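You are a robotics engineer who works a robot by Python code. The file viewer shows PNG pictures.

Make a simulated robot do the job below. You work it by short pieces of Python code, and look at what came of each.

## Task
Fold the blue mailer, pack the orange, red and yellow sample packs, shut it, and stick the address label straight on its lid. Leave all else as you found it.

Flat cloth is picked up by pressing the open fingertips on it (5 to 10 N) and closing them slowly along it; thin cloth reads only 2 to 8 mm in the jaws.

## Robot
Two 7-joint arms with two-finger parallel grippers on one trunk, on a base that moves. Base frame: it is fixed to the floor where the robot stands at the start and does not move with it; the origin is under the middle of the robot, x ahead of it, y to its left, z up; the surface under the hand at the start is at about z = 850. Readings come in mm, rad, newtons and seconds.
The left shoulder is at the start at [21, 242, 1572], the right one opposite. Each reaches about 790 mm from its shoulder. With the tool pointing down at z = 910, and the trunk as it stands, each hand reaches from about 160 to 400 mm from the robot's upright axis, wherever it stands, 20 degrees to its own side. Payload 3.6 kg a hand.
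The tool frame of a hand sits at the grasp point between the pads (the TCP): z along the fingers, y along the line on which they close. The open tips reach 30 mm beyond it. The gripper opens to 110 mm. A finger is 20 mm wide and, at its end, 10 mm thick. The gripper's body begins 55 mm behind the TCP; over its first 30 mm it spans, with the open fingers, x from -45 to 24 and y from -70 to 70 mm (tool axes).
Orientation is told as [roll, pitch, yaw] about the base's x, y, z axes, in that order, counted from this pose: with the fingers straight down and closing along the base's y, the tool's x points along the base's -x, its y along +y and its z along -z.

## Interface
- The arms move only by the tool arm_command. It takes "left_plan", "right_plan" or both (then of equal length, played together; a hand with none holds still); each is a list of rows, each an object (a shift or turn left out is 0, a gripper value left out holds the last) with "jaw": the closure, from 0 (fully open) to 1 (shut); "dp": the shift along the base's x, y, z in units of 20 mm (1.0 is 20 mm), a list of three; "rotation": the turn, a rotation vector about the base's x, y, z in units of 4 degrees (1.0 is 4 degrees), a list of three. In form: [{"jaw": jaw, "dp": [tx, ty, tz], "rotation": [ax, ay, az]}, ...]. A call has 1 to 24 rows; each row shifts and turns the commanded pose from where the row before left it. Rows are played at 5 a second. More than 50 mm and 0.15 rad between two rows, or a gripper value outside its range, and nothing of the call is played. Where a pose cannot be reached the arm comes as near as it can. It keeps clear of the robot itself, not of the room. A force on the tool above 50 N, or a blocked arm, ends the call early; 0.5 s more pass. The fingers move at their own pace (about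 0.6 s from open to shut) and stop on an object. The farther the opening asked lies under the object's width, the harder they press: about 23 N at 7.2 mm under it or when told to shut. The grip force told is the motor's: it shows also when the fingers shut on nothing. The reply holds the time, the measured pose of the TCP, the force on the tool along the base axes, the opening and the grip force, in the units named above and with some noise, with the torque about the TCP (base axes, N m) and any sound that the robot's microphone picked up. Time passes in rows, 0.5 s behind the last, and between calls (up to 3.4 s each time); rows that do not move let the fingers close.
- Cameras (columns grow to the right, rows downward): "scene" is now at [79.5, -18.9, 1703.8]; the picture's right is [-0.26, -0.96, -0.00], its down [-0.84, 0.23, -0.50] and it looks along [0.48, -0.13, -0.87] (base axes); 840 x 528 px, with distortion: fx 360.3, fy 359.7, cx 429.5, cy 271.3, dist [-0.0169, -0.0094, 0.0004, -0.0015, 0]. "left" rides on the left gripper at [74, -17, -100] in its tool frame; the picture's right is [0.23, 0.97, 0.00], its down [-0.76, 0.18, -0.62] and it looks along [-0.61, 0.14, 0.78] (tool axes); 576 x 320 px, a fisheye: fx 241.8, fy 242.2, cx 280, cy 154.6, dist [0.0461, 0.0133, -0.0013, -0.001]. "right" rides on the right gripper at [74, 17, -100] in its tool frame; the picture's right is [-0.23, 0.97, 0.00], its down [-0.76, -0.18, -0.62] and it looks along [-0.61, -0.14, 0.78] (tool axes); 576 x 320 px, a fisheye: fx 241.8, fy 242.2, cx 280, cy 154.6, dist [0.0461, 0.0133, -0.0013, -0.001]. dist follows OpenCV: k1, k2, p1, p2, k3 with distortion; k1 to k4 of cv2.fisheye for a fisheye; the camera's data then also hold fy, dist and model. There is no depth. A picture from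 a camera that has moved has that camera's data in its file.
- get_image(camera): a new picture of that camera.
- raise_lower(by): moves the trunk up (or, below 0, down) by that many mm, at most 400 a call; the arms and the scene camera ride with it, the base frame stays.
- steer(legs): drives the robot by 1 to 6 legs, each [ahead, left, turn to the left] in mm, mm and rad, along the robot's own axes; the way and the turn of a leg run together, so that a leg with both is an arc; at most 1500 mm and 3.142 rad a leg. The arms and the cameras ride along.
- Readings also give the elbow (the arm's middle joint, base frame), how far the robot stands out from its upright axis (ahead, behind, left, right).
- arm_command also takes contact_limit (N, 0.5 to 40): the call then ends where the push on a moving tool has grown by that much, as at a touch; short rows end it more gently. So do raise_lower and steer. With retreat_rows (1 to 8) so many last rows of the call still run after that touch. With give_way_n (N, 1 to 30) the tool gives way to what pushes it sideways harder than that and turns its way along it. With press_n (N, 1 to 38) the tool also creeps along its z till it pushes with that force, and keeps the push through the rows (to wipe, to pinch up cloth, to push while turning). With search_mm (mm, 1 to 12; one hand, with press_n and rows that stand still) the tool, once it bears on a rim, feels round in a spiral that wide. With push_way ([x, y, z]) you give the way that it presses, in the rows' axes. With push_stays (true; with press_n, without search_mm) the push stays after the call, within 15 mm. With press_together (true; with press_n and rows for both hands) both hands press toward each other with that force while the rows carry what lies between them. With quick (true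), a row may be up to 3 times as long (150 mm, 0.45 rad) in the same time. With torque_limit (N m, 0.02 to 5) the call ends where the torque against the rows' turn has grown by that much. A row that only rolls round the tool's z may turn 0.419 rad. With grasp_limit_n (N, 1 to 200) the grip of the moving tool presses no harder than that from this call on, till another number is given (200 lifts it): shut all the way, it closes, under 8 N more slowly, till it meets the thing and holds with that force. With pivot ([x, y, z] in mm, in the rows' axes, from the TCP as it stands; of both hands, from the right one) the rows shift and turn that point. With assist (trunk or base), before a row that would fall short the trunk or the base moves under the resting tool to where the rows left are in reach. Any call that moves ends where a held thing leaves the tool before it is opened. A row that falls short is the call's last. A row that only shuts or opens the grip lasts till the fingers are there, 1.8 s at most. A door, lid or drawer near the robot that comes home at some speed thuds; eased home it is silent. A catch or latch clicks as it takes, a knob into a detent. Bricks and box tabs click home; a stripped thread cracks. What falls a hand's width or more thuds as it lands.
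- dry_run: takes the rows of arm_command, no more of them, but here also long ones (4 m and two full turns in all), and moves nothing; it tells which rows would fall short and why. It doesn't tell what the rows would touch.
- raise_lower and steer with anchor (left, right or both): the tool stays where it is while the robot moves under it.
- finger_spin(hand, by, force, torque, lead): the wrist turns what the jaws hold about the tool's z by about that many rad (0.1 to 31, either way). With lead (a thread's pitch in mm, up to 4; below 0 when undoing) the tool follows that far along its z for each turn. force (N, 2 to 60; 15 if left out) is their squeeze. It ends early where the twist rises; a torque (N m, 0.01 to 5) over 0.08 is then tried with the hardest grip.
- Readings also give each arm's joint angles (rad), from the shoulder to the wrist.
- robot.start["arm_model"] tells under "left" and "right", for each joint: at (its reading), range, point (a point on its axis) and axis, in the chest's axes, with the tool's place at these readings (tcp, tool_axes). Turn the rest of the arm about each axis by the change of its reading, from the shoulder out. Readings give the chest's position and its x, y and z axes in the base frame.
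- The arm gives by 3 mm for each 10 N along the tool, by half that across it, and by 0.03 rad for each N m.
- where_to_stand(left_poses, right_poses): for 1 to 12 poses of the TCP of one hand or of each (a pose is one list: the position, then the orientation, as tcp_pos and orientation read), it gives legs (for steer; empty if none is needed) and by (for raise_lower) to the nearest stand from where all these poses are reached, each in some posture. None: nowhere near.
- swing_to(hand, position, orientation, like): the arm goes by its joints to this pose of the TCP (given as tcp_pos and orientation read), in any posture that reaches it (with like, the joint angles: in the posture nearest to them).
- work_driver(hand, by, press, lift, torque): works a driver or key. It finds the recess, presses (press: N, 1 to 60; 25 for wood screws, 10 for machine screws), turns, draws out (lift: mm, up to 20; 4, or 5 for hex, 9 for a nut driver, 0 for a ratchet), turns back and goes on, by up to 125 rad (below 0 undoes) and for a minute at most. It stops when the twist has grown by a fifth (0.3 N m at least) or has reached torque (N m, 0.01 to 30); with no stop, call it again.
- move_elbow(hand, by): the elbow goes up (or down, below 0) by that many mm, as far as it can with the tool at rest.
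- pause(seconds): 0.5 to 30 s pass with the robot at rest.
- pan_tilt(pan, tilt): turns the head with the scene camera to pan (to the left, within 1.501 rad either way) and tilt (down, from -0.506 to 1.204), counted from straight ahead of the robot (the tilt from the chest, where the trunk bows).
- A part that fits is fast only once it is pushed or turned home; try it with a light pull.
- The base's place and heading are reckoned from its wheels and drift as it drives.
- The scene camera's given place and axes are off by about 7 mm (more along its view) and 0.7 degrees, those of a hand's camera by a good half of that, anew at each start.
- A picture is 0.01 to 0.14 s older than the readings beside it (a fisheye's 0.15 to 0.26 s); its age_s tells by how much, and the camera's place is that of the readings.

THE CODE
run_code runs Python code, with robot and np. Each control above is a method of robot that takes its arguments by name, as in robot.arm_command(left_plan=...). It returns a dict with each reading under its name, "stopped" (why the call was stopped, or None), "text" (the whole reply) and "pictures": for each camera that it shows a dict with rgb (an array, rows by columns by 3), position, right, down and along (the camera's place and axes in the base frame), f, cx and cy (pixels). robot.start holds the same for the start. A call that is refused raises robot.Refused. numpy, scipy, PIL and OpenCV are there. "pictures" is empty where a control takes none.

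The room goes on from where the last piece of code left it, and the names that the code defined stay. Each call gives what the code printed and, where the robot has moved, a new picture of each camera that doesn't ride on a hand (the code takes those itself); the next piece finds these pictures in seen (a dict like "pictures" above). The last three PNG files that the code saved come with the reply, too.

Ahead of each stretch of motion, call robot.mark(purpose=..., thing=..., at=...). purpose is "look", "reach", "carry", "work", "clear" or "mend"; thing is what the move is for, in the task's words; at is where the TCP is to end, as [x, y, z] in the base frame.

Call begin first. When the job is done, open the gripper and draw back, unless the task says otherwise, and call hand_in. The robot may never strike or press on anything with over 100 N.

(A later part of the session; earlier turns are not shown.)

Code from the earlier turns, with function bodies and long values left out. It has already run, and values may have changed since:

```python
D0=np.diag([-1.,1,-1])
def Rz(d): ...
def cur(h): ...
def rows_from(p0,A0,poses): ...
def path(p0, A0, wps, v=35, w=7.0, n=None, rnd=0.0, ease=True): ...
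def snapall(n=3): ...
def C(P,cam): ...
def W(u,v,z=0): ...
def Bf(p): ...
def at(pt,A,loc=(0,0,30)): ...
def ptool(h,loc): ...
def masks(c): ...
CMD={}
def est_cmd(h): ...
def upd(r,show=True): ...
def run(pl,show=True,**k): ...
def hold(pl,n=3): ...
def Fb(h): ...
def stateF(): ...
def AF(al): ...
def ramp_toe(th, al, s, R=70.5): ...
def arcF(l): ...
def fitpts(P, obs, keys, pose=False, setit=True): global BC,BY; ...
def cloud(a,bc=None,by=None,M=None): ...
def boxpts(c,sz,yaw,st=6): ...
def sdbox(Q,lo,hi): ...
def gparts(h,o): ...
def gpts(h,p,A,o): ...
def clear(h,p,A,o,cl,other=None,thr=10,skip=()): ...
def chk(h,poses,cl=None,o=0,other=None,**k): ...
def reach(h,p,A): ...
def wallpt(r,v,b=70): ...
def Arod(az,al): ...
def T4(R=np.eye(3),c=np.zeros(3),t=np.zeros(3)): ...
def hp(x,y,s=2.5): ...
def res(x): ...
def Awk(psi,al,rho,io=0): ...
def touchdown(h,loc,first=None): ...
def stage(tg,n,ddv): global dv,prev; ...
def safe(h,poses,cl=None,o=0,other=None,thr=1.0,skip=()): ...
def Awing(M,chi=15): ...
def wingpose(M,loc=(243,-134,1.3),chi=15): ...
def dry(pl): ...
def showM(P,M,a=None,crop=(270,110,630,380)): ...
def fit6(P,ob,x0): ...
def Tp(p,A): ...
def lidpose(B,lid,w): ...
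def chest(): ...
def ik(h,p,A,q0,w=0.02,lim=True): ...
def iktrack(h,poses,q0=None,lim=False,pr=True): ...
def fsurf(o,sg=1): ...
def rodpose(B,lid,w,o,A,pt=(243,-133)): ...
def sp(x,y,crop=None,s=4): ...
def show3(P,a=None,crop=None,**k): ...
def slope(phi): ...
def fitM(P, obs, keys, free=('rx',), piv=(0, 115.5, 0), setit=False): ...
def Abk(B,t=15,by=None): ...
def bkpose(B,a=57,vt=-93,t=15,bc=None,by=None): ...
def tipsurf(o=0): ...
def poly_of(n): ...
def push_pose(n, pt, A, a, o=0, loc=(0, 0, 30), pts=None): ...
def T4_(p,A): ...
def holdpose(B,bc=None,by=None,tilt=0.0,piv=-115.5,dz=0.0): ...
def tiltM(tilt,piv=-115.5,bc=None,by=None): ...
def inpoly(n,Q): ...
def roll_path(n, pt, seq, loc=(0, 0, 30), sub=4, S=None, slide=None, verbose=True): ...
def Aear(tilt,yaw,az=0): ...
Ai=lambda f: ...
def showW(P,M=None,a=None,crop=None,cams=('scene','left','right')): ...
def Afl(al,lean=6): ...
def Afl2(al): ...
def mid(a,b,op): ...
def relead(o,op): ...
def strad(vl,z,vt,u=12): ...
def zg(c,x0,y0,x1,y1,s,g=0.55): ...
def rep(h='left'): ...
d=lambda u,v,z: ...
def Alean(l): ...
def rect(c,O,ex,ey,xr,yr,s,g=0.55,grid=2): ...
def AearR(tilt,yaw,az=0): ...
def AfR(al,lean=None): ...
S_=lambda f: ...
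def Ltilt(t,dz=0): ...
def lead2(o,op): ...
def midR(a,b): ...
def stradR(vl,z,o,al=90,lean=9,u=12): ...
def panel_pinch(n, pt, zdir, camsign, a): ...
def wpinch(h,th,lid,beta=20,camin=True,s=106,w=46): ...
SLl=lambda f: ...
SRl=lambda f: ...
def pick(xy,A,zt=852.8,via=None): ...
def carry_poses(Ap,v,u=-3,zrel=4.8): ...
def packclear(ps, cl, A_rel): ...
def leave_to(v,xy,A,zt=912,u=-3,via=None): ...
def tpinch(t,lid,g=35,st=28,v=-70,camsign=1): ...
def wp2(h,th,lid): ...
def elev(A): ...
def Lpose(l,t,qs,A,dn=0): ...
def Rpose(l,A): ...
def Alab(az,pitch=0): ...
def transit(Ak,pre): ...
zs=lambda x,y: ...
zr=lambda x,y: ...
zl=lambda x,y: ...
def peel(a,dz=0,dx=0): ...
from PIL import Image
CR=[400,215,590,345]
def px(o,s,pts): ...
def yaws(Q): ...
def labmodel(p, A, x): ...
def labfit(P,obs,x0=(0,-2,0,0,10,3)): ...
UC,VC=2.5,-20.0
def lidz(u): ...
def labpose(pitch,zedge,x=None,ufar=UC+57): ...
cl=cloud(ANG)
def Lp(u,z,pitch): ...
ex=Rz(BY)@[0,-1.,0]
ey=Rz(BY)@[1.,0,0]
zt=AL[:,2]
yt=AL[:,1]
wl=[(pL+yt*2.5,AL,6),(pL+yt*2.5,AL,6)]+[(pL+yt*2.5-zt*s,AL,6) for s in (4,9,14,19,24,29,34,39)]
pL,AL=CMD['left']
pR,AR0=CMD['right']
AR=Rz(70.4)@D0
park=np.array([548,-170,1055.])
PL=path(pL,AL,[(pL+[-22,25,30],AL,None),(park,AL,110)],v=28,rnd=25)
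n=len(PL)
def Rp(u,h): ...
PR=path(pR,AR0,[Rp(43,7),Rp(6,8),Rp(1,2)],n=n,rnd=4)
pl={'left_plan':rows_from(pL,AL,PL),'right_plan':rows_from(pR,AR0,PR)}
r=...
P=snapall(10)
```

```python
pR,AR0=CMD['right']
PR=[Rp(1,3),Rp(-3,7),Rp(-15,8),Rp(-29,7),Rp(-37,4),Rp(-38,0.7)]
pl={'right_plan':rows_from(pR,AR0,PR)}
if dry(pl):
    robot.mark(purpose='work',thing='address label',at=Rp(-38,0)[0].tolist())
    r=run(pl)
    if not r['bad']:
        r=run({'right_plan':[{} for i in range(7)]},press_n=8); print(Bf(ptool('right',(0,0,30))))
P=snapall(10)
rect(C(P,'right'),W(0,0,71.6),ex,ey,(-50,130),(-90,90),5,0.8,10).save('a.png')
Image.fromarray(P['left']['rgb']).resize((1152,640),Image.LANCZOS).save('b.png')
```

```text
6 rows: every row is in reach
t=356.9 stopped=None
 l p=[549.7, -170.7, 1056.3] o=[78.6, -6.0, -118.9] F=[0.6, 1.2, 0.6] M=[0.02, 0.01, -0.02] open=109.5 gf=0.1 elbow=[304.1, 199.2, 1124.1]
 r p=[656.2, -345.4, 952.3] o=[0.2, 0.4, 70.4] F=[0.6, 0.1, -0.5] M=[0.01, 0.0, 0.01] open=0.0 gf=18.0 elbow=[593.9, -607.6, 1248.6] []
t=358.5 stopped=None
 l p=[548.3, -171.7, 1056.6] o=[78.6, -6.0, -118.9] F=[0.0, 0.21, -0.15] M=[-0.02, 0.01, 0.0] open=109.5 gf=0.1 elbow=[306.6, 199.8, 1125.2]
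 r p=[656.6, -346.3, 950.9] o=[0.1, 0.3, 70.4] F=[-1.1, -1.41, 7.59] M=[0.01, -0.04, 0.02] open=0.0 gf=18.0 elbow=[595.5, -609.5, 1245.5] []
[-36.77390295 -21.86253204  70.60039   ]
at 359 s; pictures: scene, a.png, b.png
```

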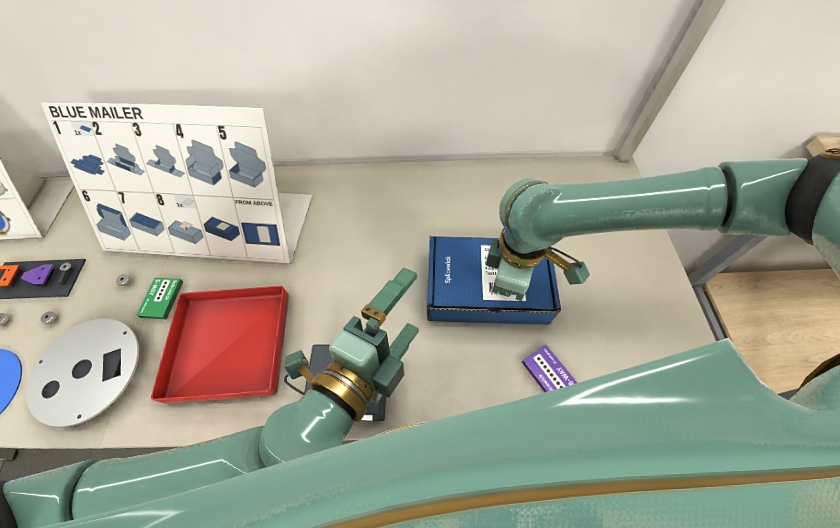

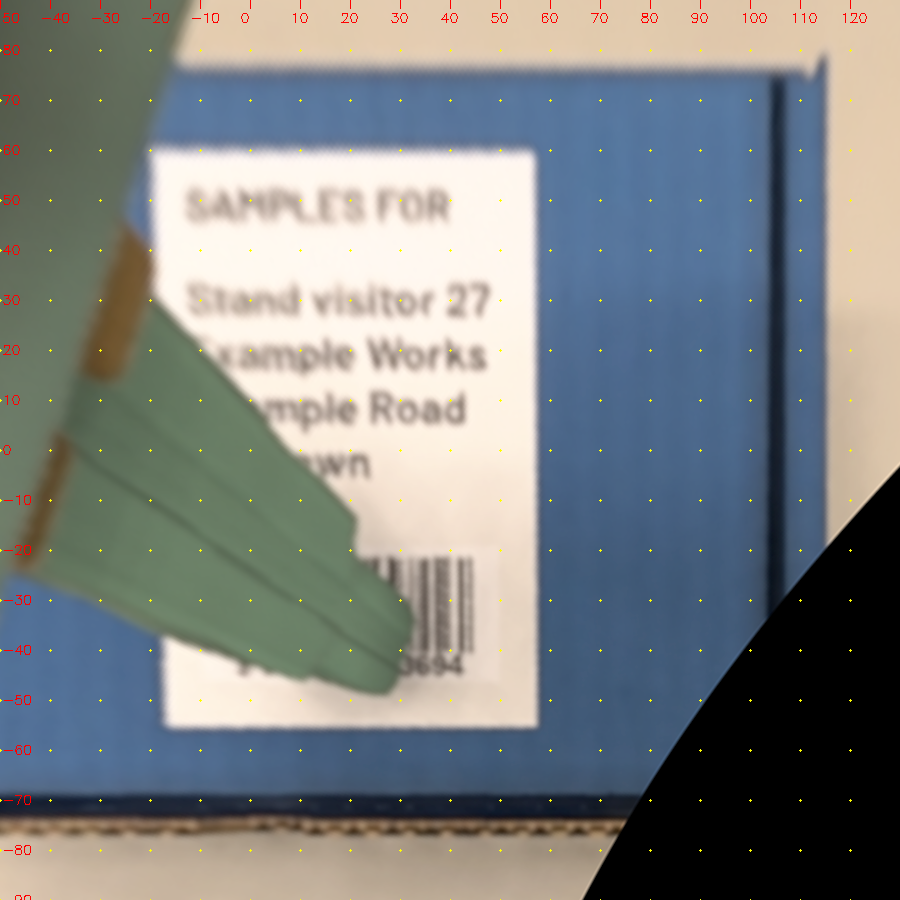

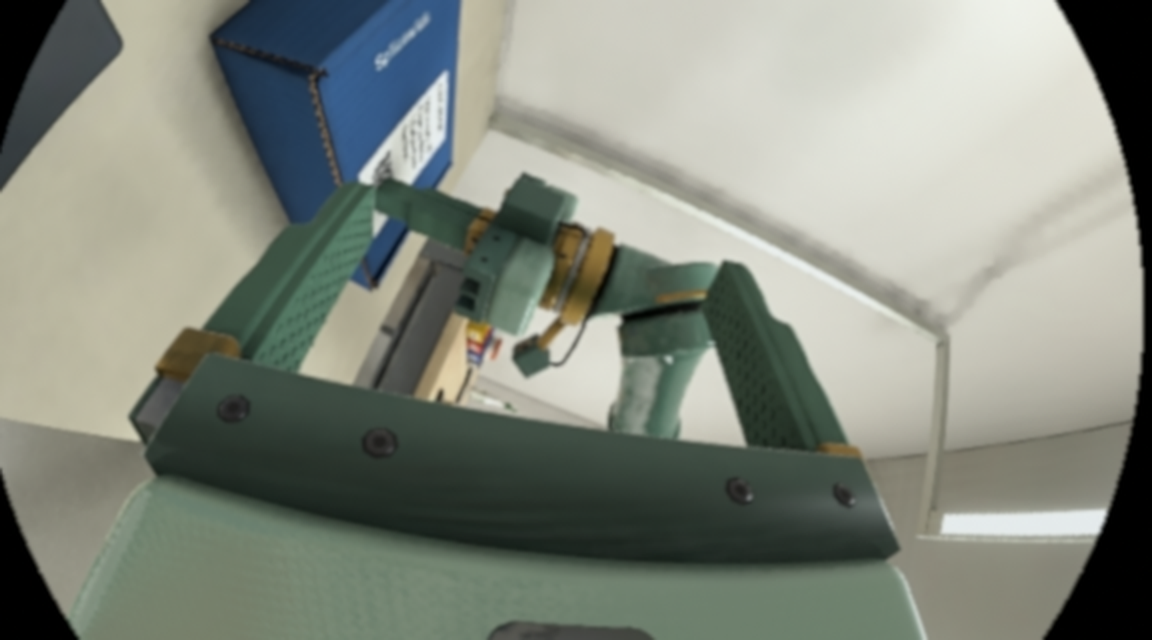

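```python
pR,AR0=CMD['right']
parkR=np.array([650,-405,1085.])
PR=path(pR,AR0,[(pR+[0,0,30],AR,None),(pR+[0,-8,55],AR,None),(parkR,AR,110)],v=24,rnd=15)
print(safe('right',PR[1:],cl,0,('left',*cur('left'),110),thr=8))
pl={'right_plan':rows_from(pR,AR0,PR)}
if dry(pl):
    robot.mark(purpose='clear',thing='blue mailer',at=parkR.tolist())
    r=run(hold(pl,2))
P=snapall(20)
rect(C(P,'scene'),W(0,0,72.6),ex,ey,(-130,130),(-100,95),5,0.8,10).save('a.png')
Image.fromarray(P['right']['rgb']).resize((1152,640),Image.LANCZOS).save('b.png')
zg(P['left'],90,0,260,160,6,0.7).save('c.png')
```

```text
True
8 rows: every row is in reach
t=360.6 stopped=None
 l p=[549.7, -170.8, 1056.5] o=[78.6, -6.0, -118.9] F=[0.18, 0.03, 0.11] M=[-0.01, 0.0, -0.02] open=109.5 gf=0.1 elbow=[305.0, 199.6, 1122.6]
 r p=[649.5, -404.3, 1087.1] o=[0.0, -0.3, 70.4] F=[-0.4, 0.02, 0.47] M=[0.01, 0.01, -0.01] open=109.8 gf=0.2 elbow=[560.5, -676.5, 1323.8] []
at 361 s; pictures: scene, a.png, b.png, c.png
```

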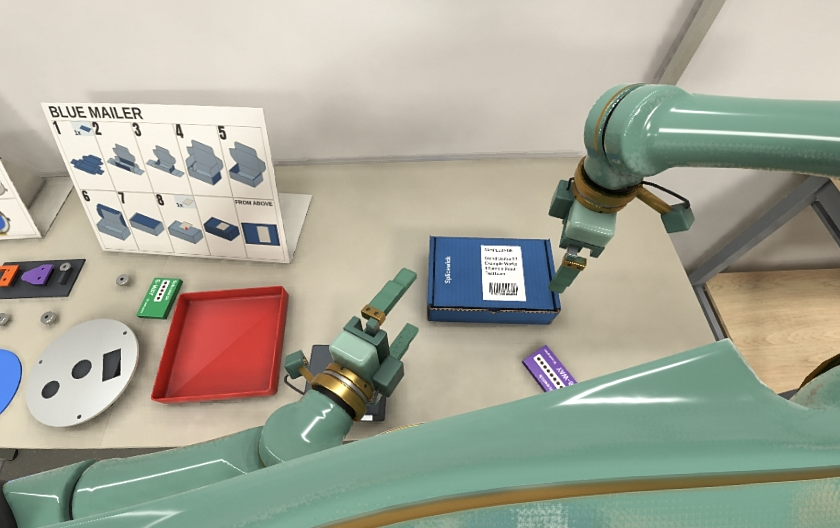

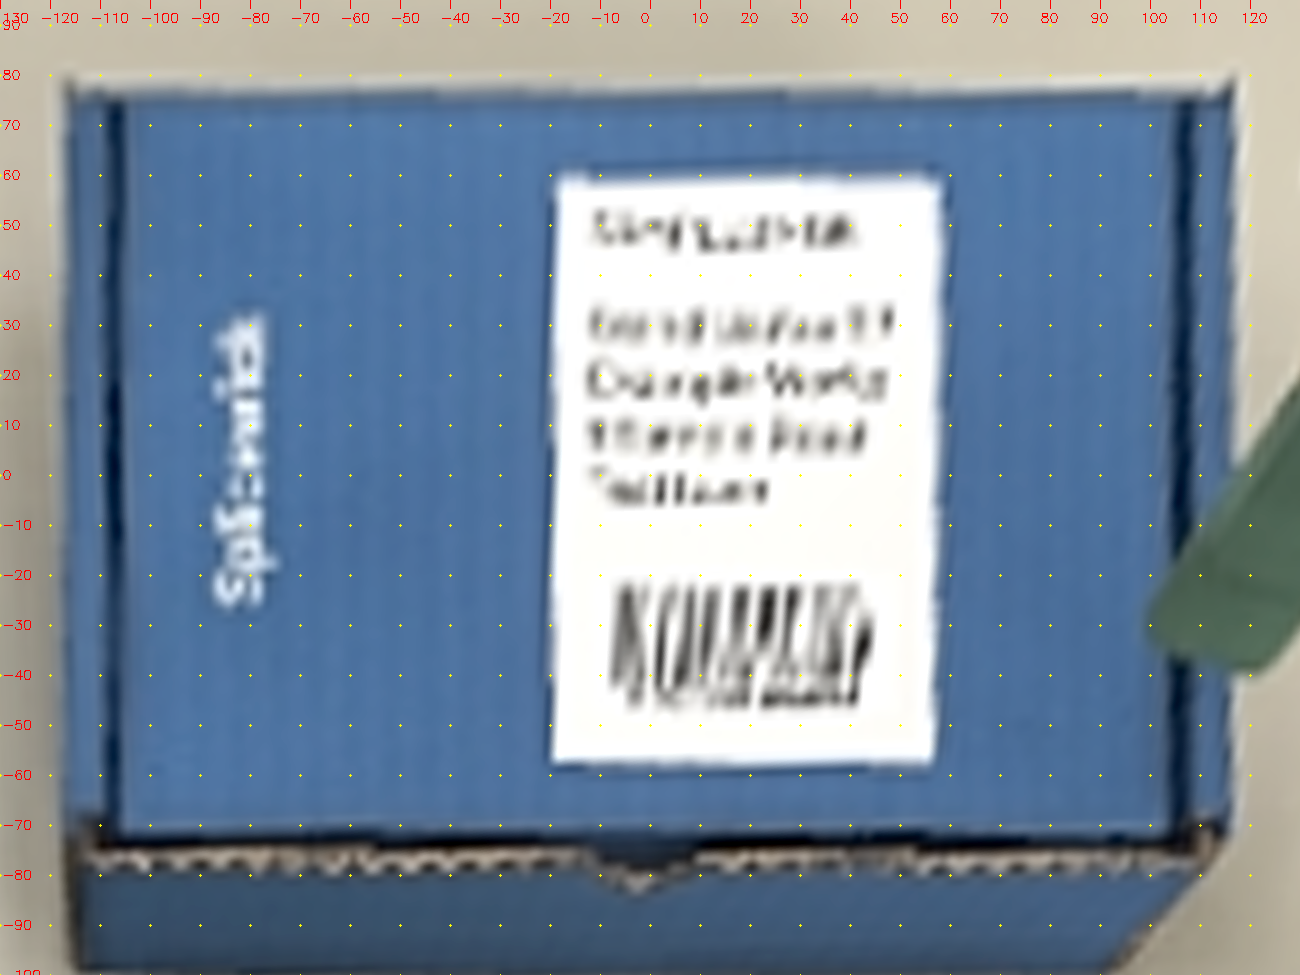

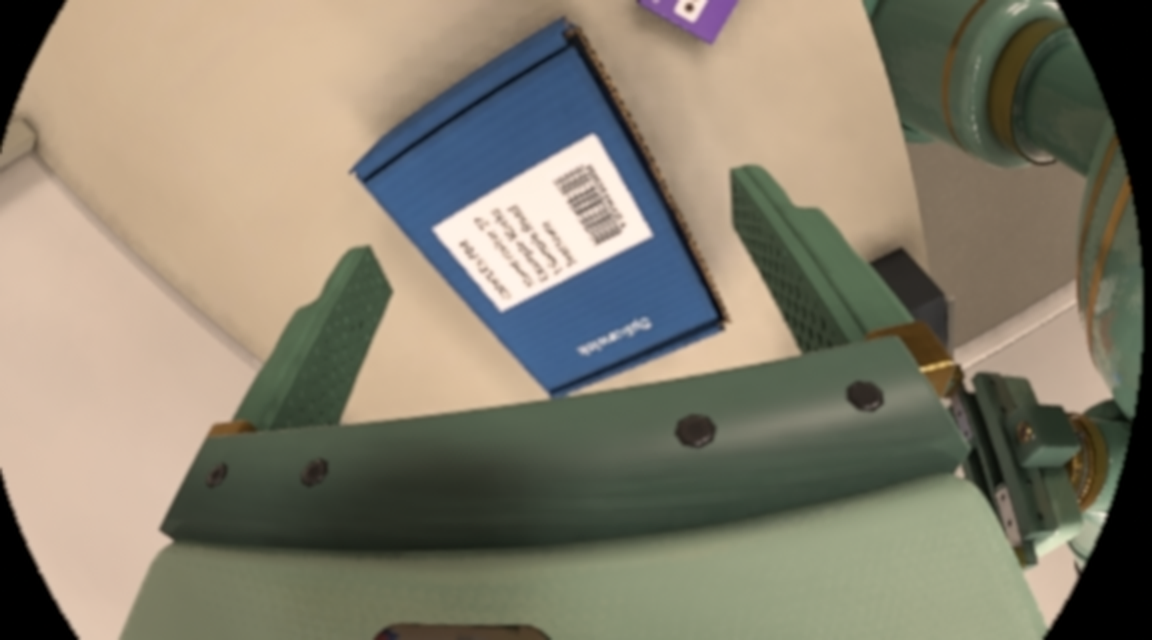

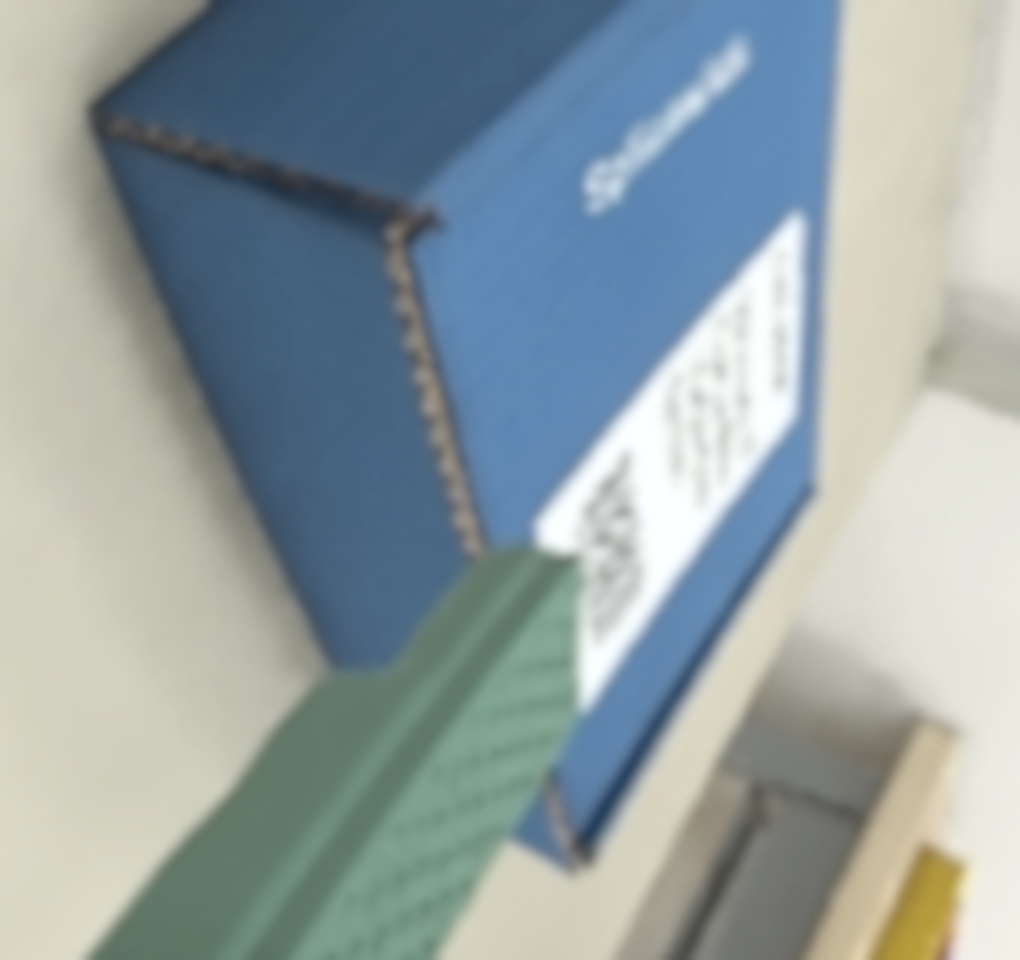

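```python
rect(C(P,'right'),W(0,0,72.6),ex,ey,(-130,130),(-95,95),5,0.8,10).save('a.png')
s0=robot.start['pictures']['scene']
try:
    c0=C({'scene':s0},'scene')
except Exception as e:
    print(e); c0=s0
O=np.array([0,0,853.]); e1=np.array([0,-1.,0]); e2=np.array([1.,0,0])
a=rect(c0,O,e1,e2,(-560,520),(400,900),1.2,0.9,100); b=rect(C(P,'scene'),O,e1,e2,(-560,520),(400,900),1.2,0.9,100)
Image.fromarray(np.vstack([np.array(a),np.array(b)])).save('b.png')
```

```text
at 361 s; pictures: a.png, b.png
```

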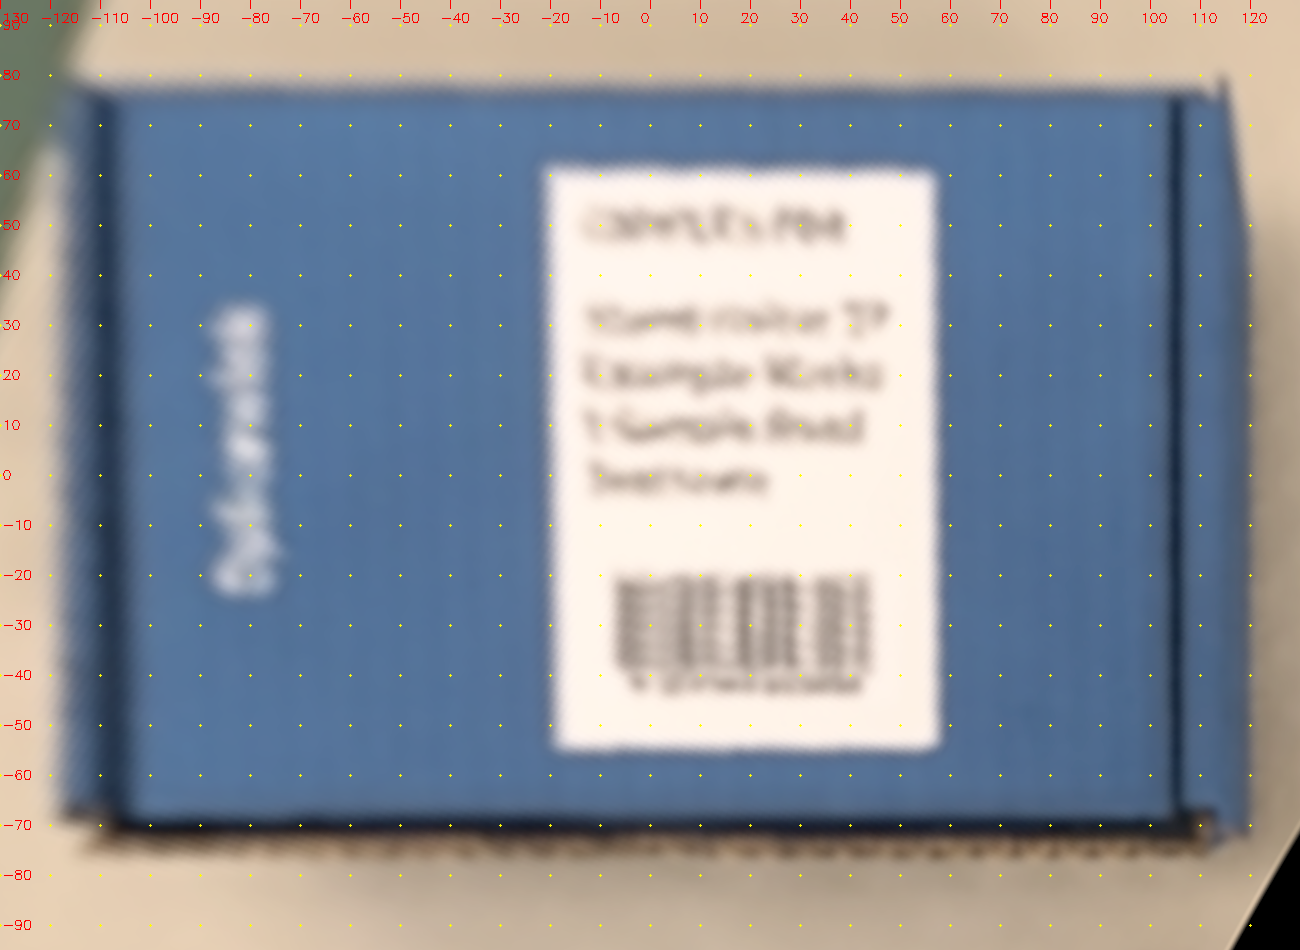

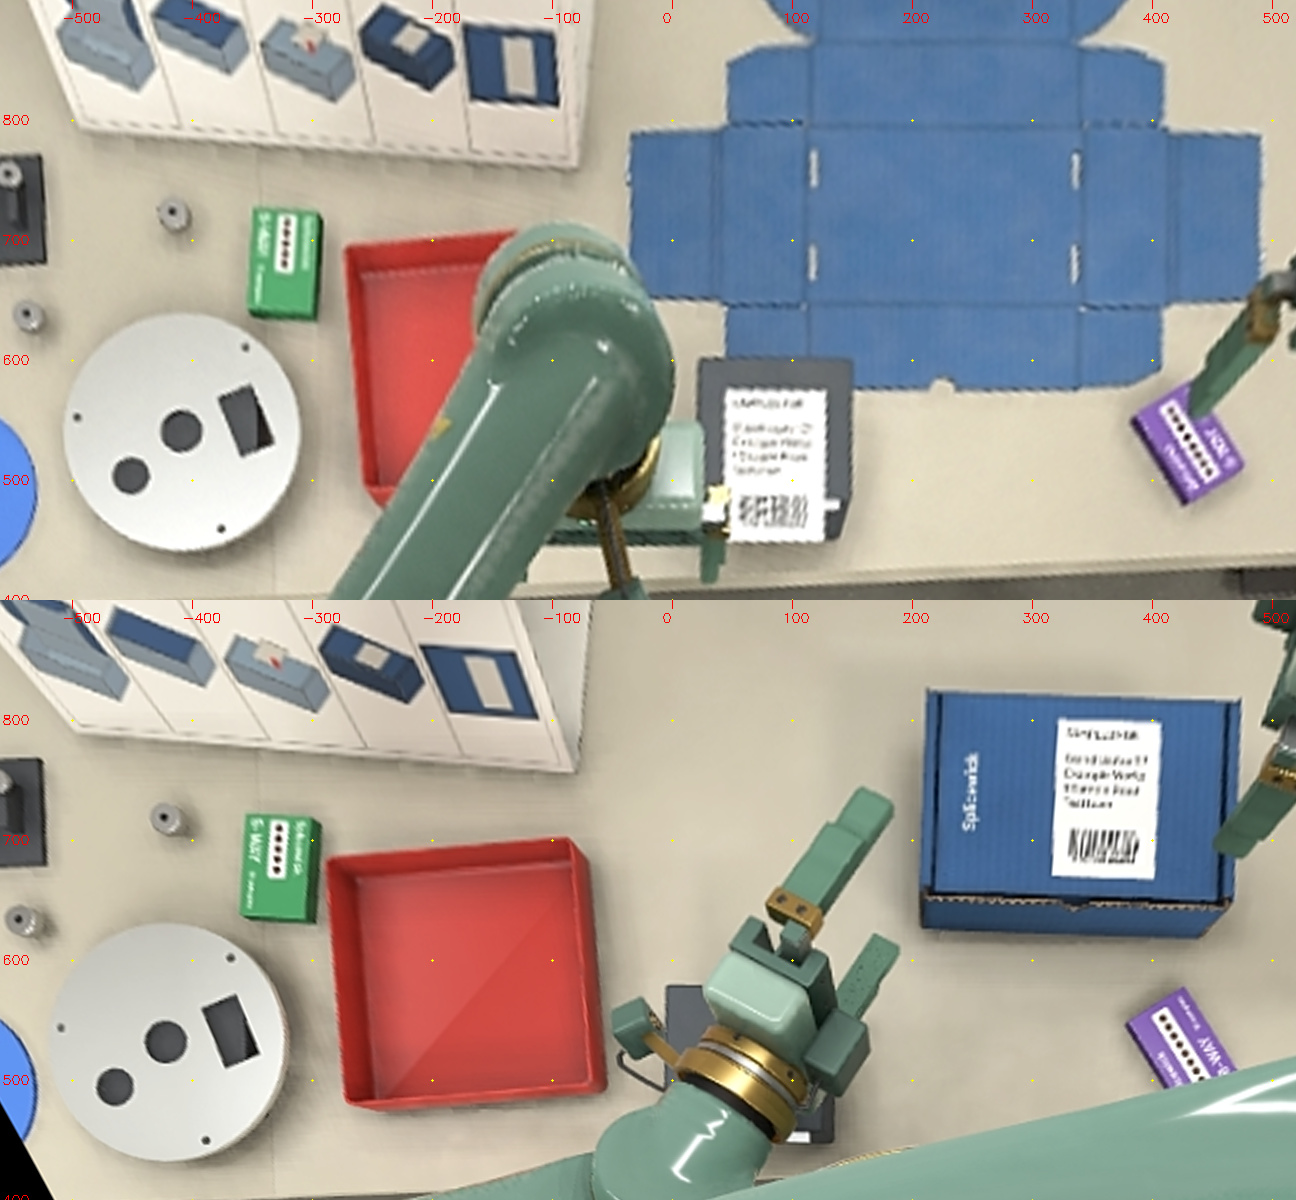

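Request:
hand_in()

```text
Handed in.
```

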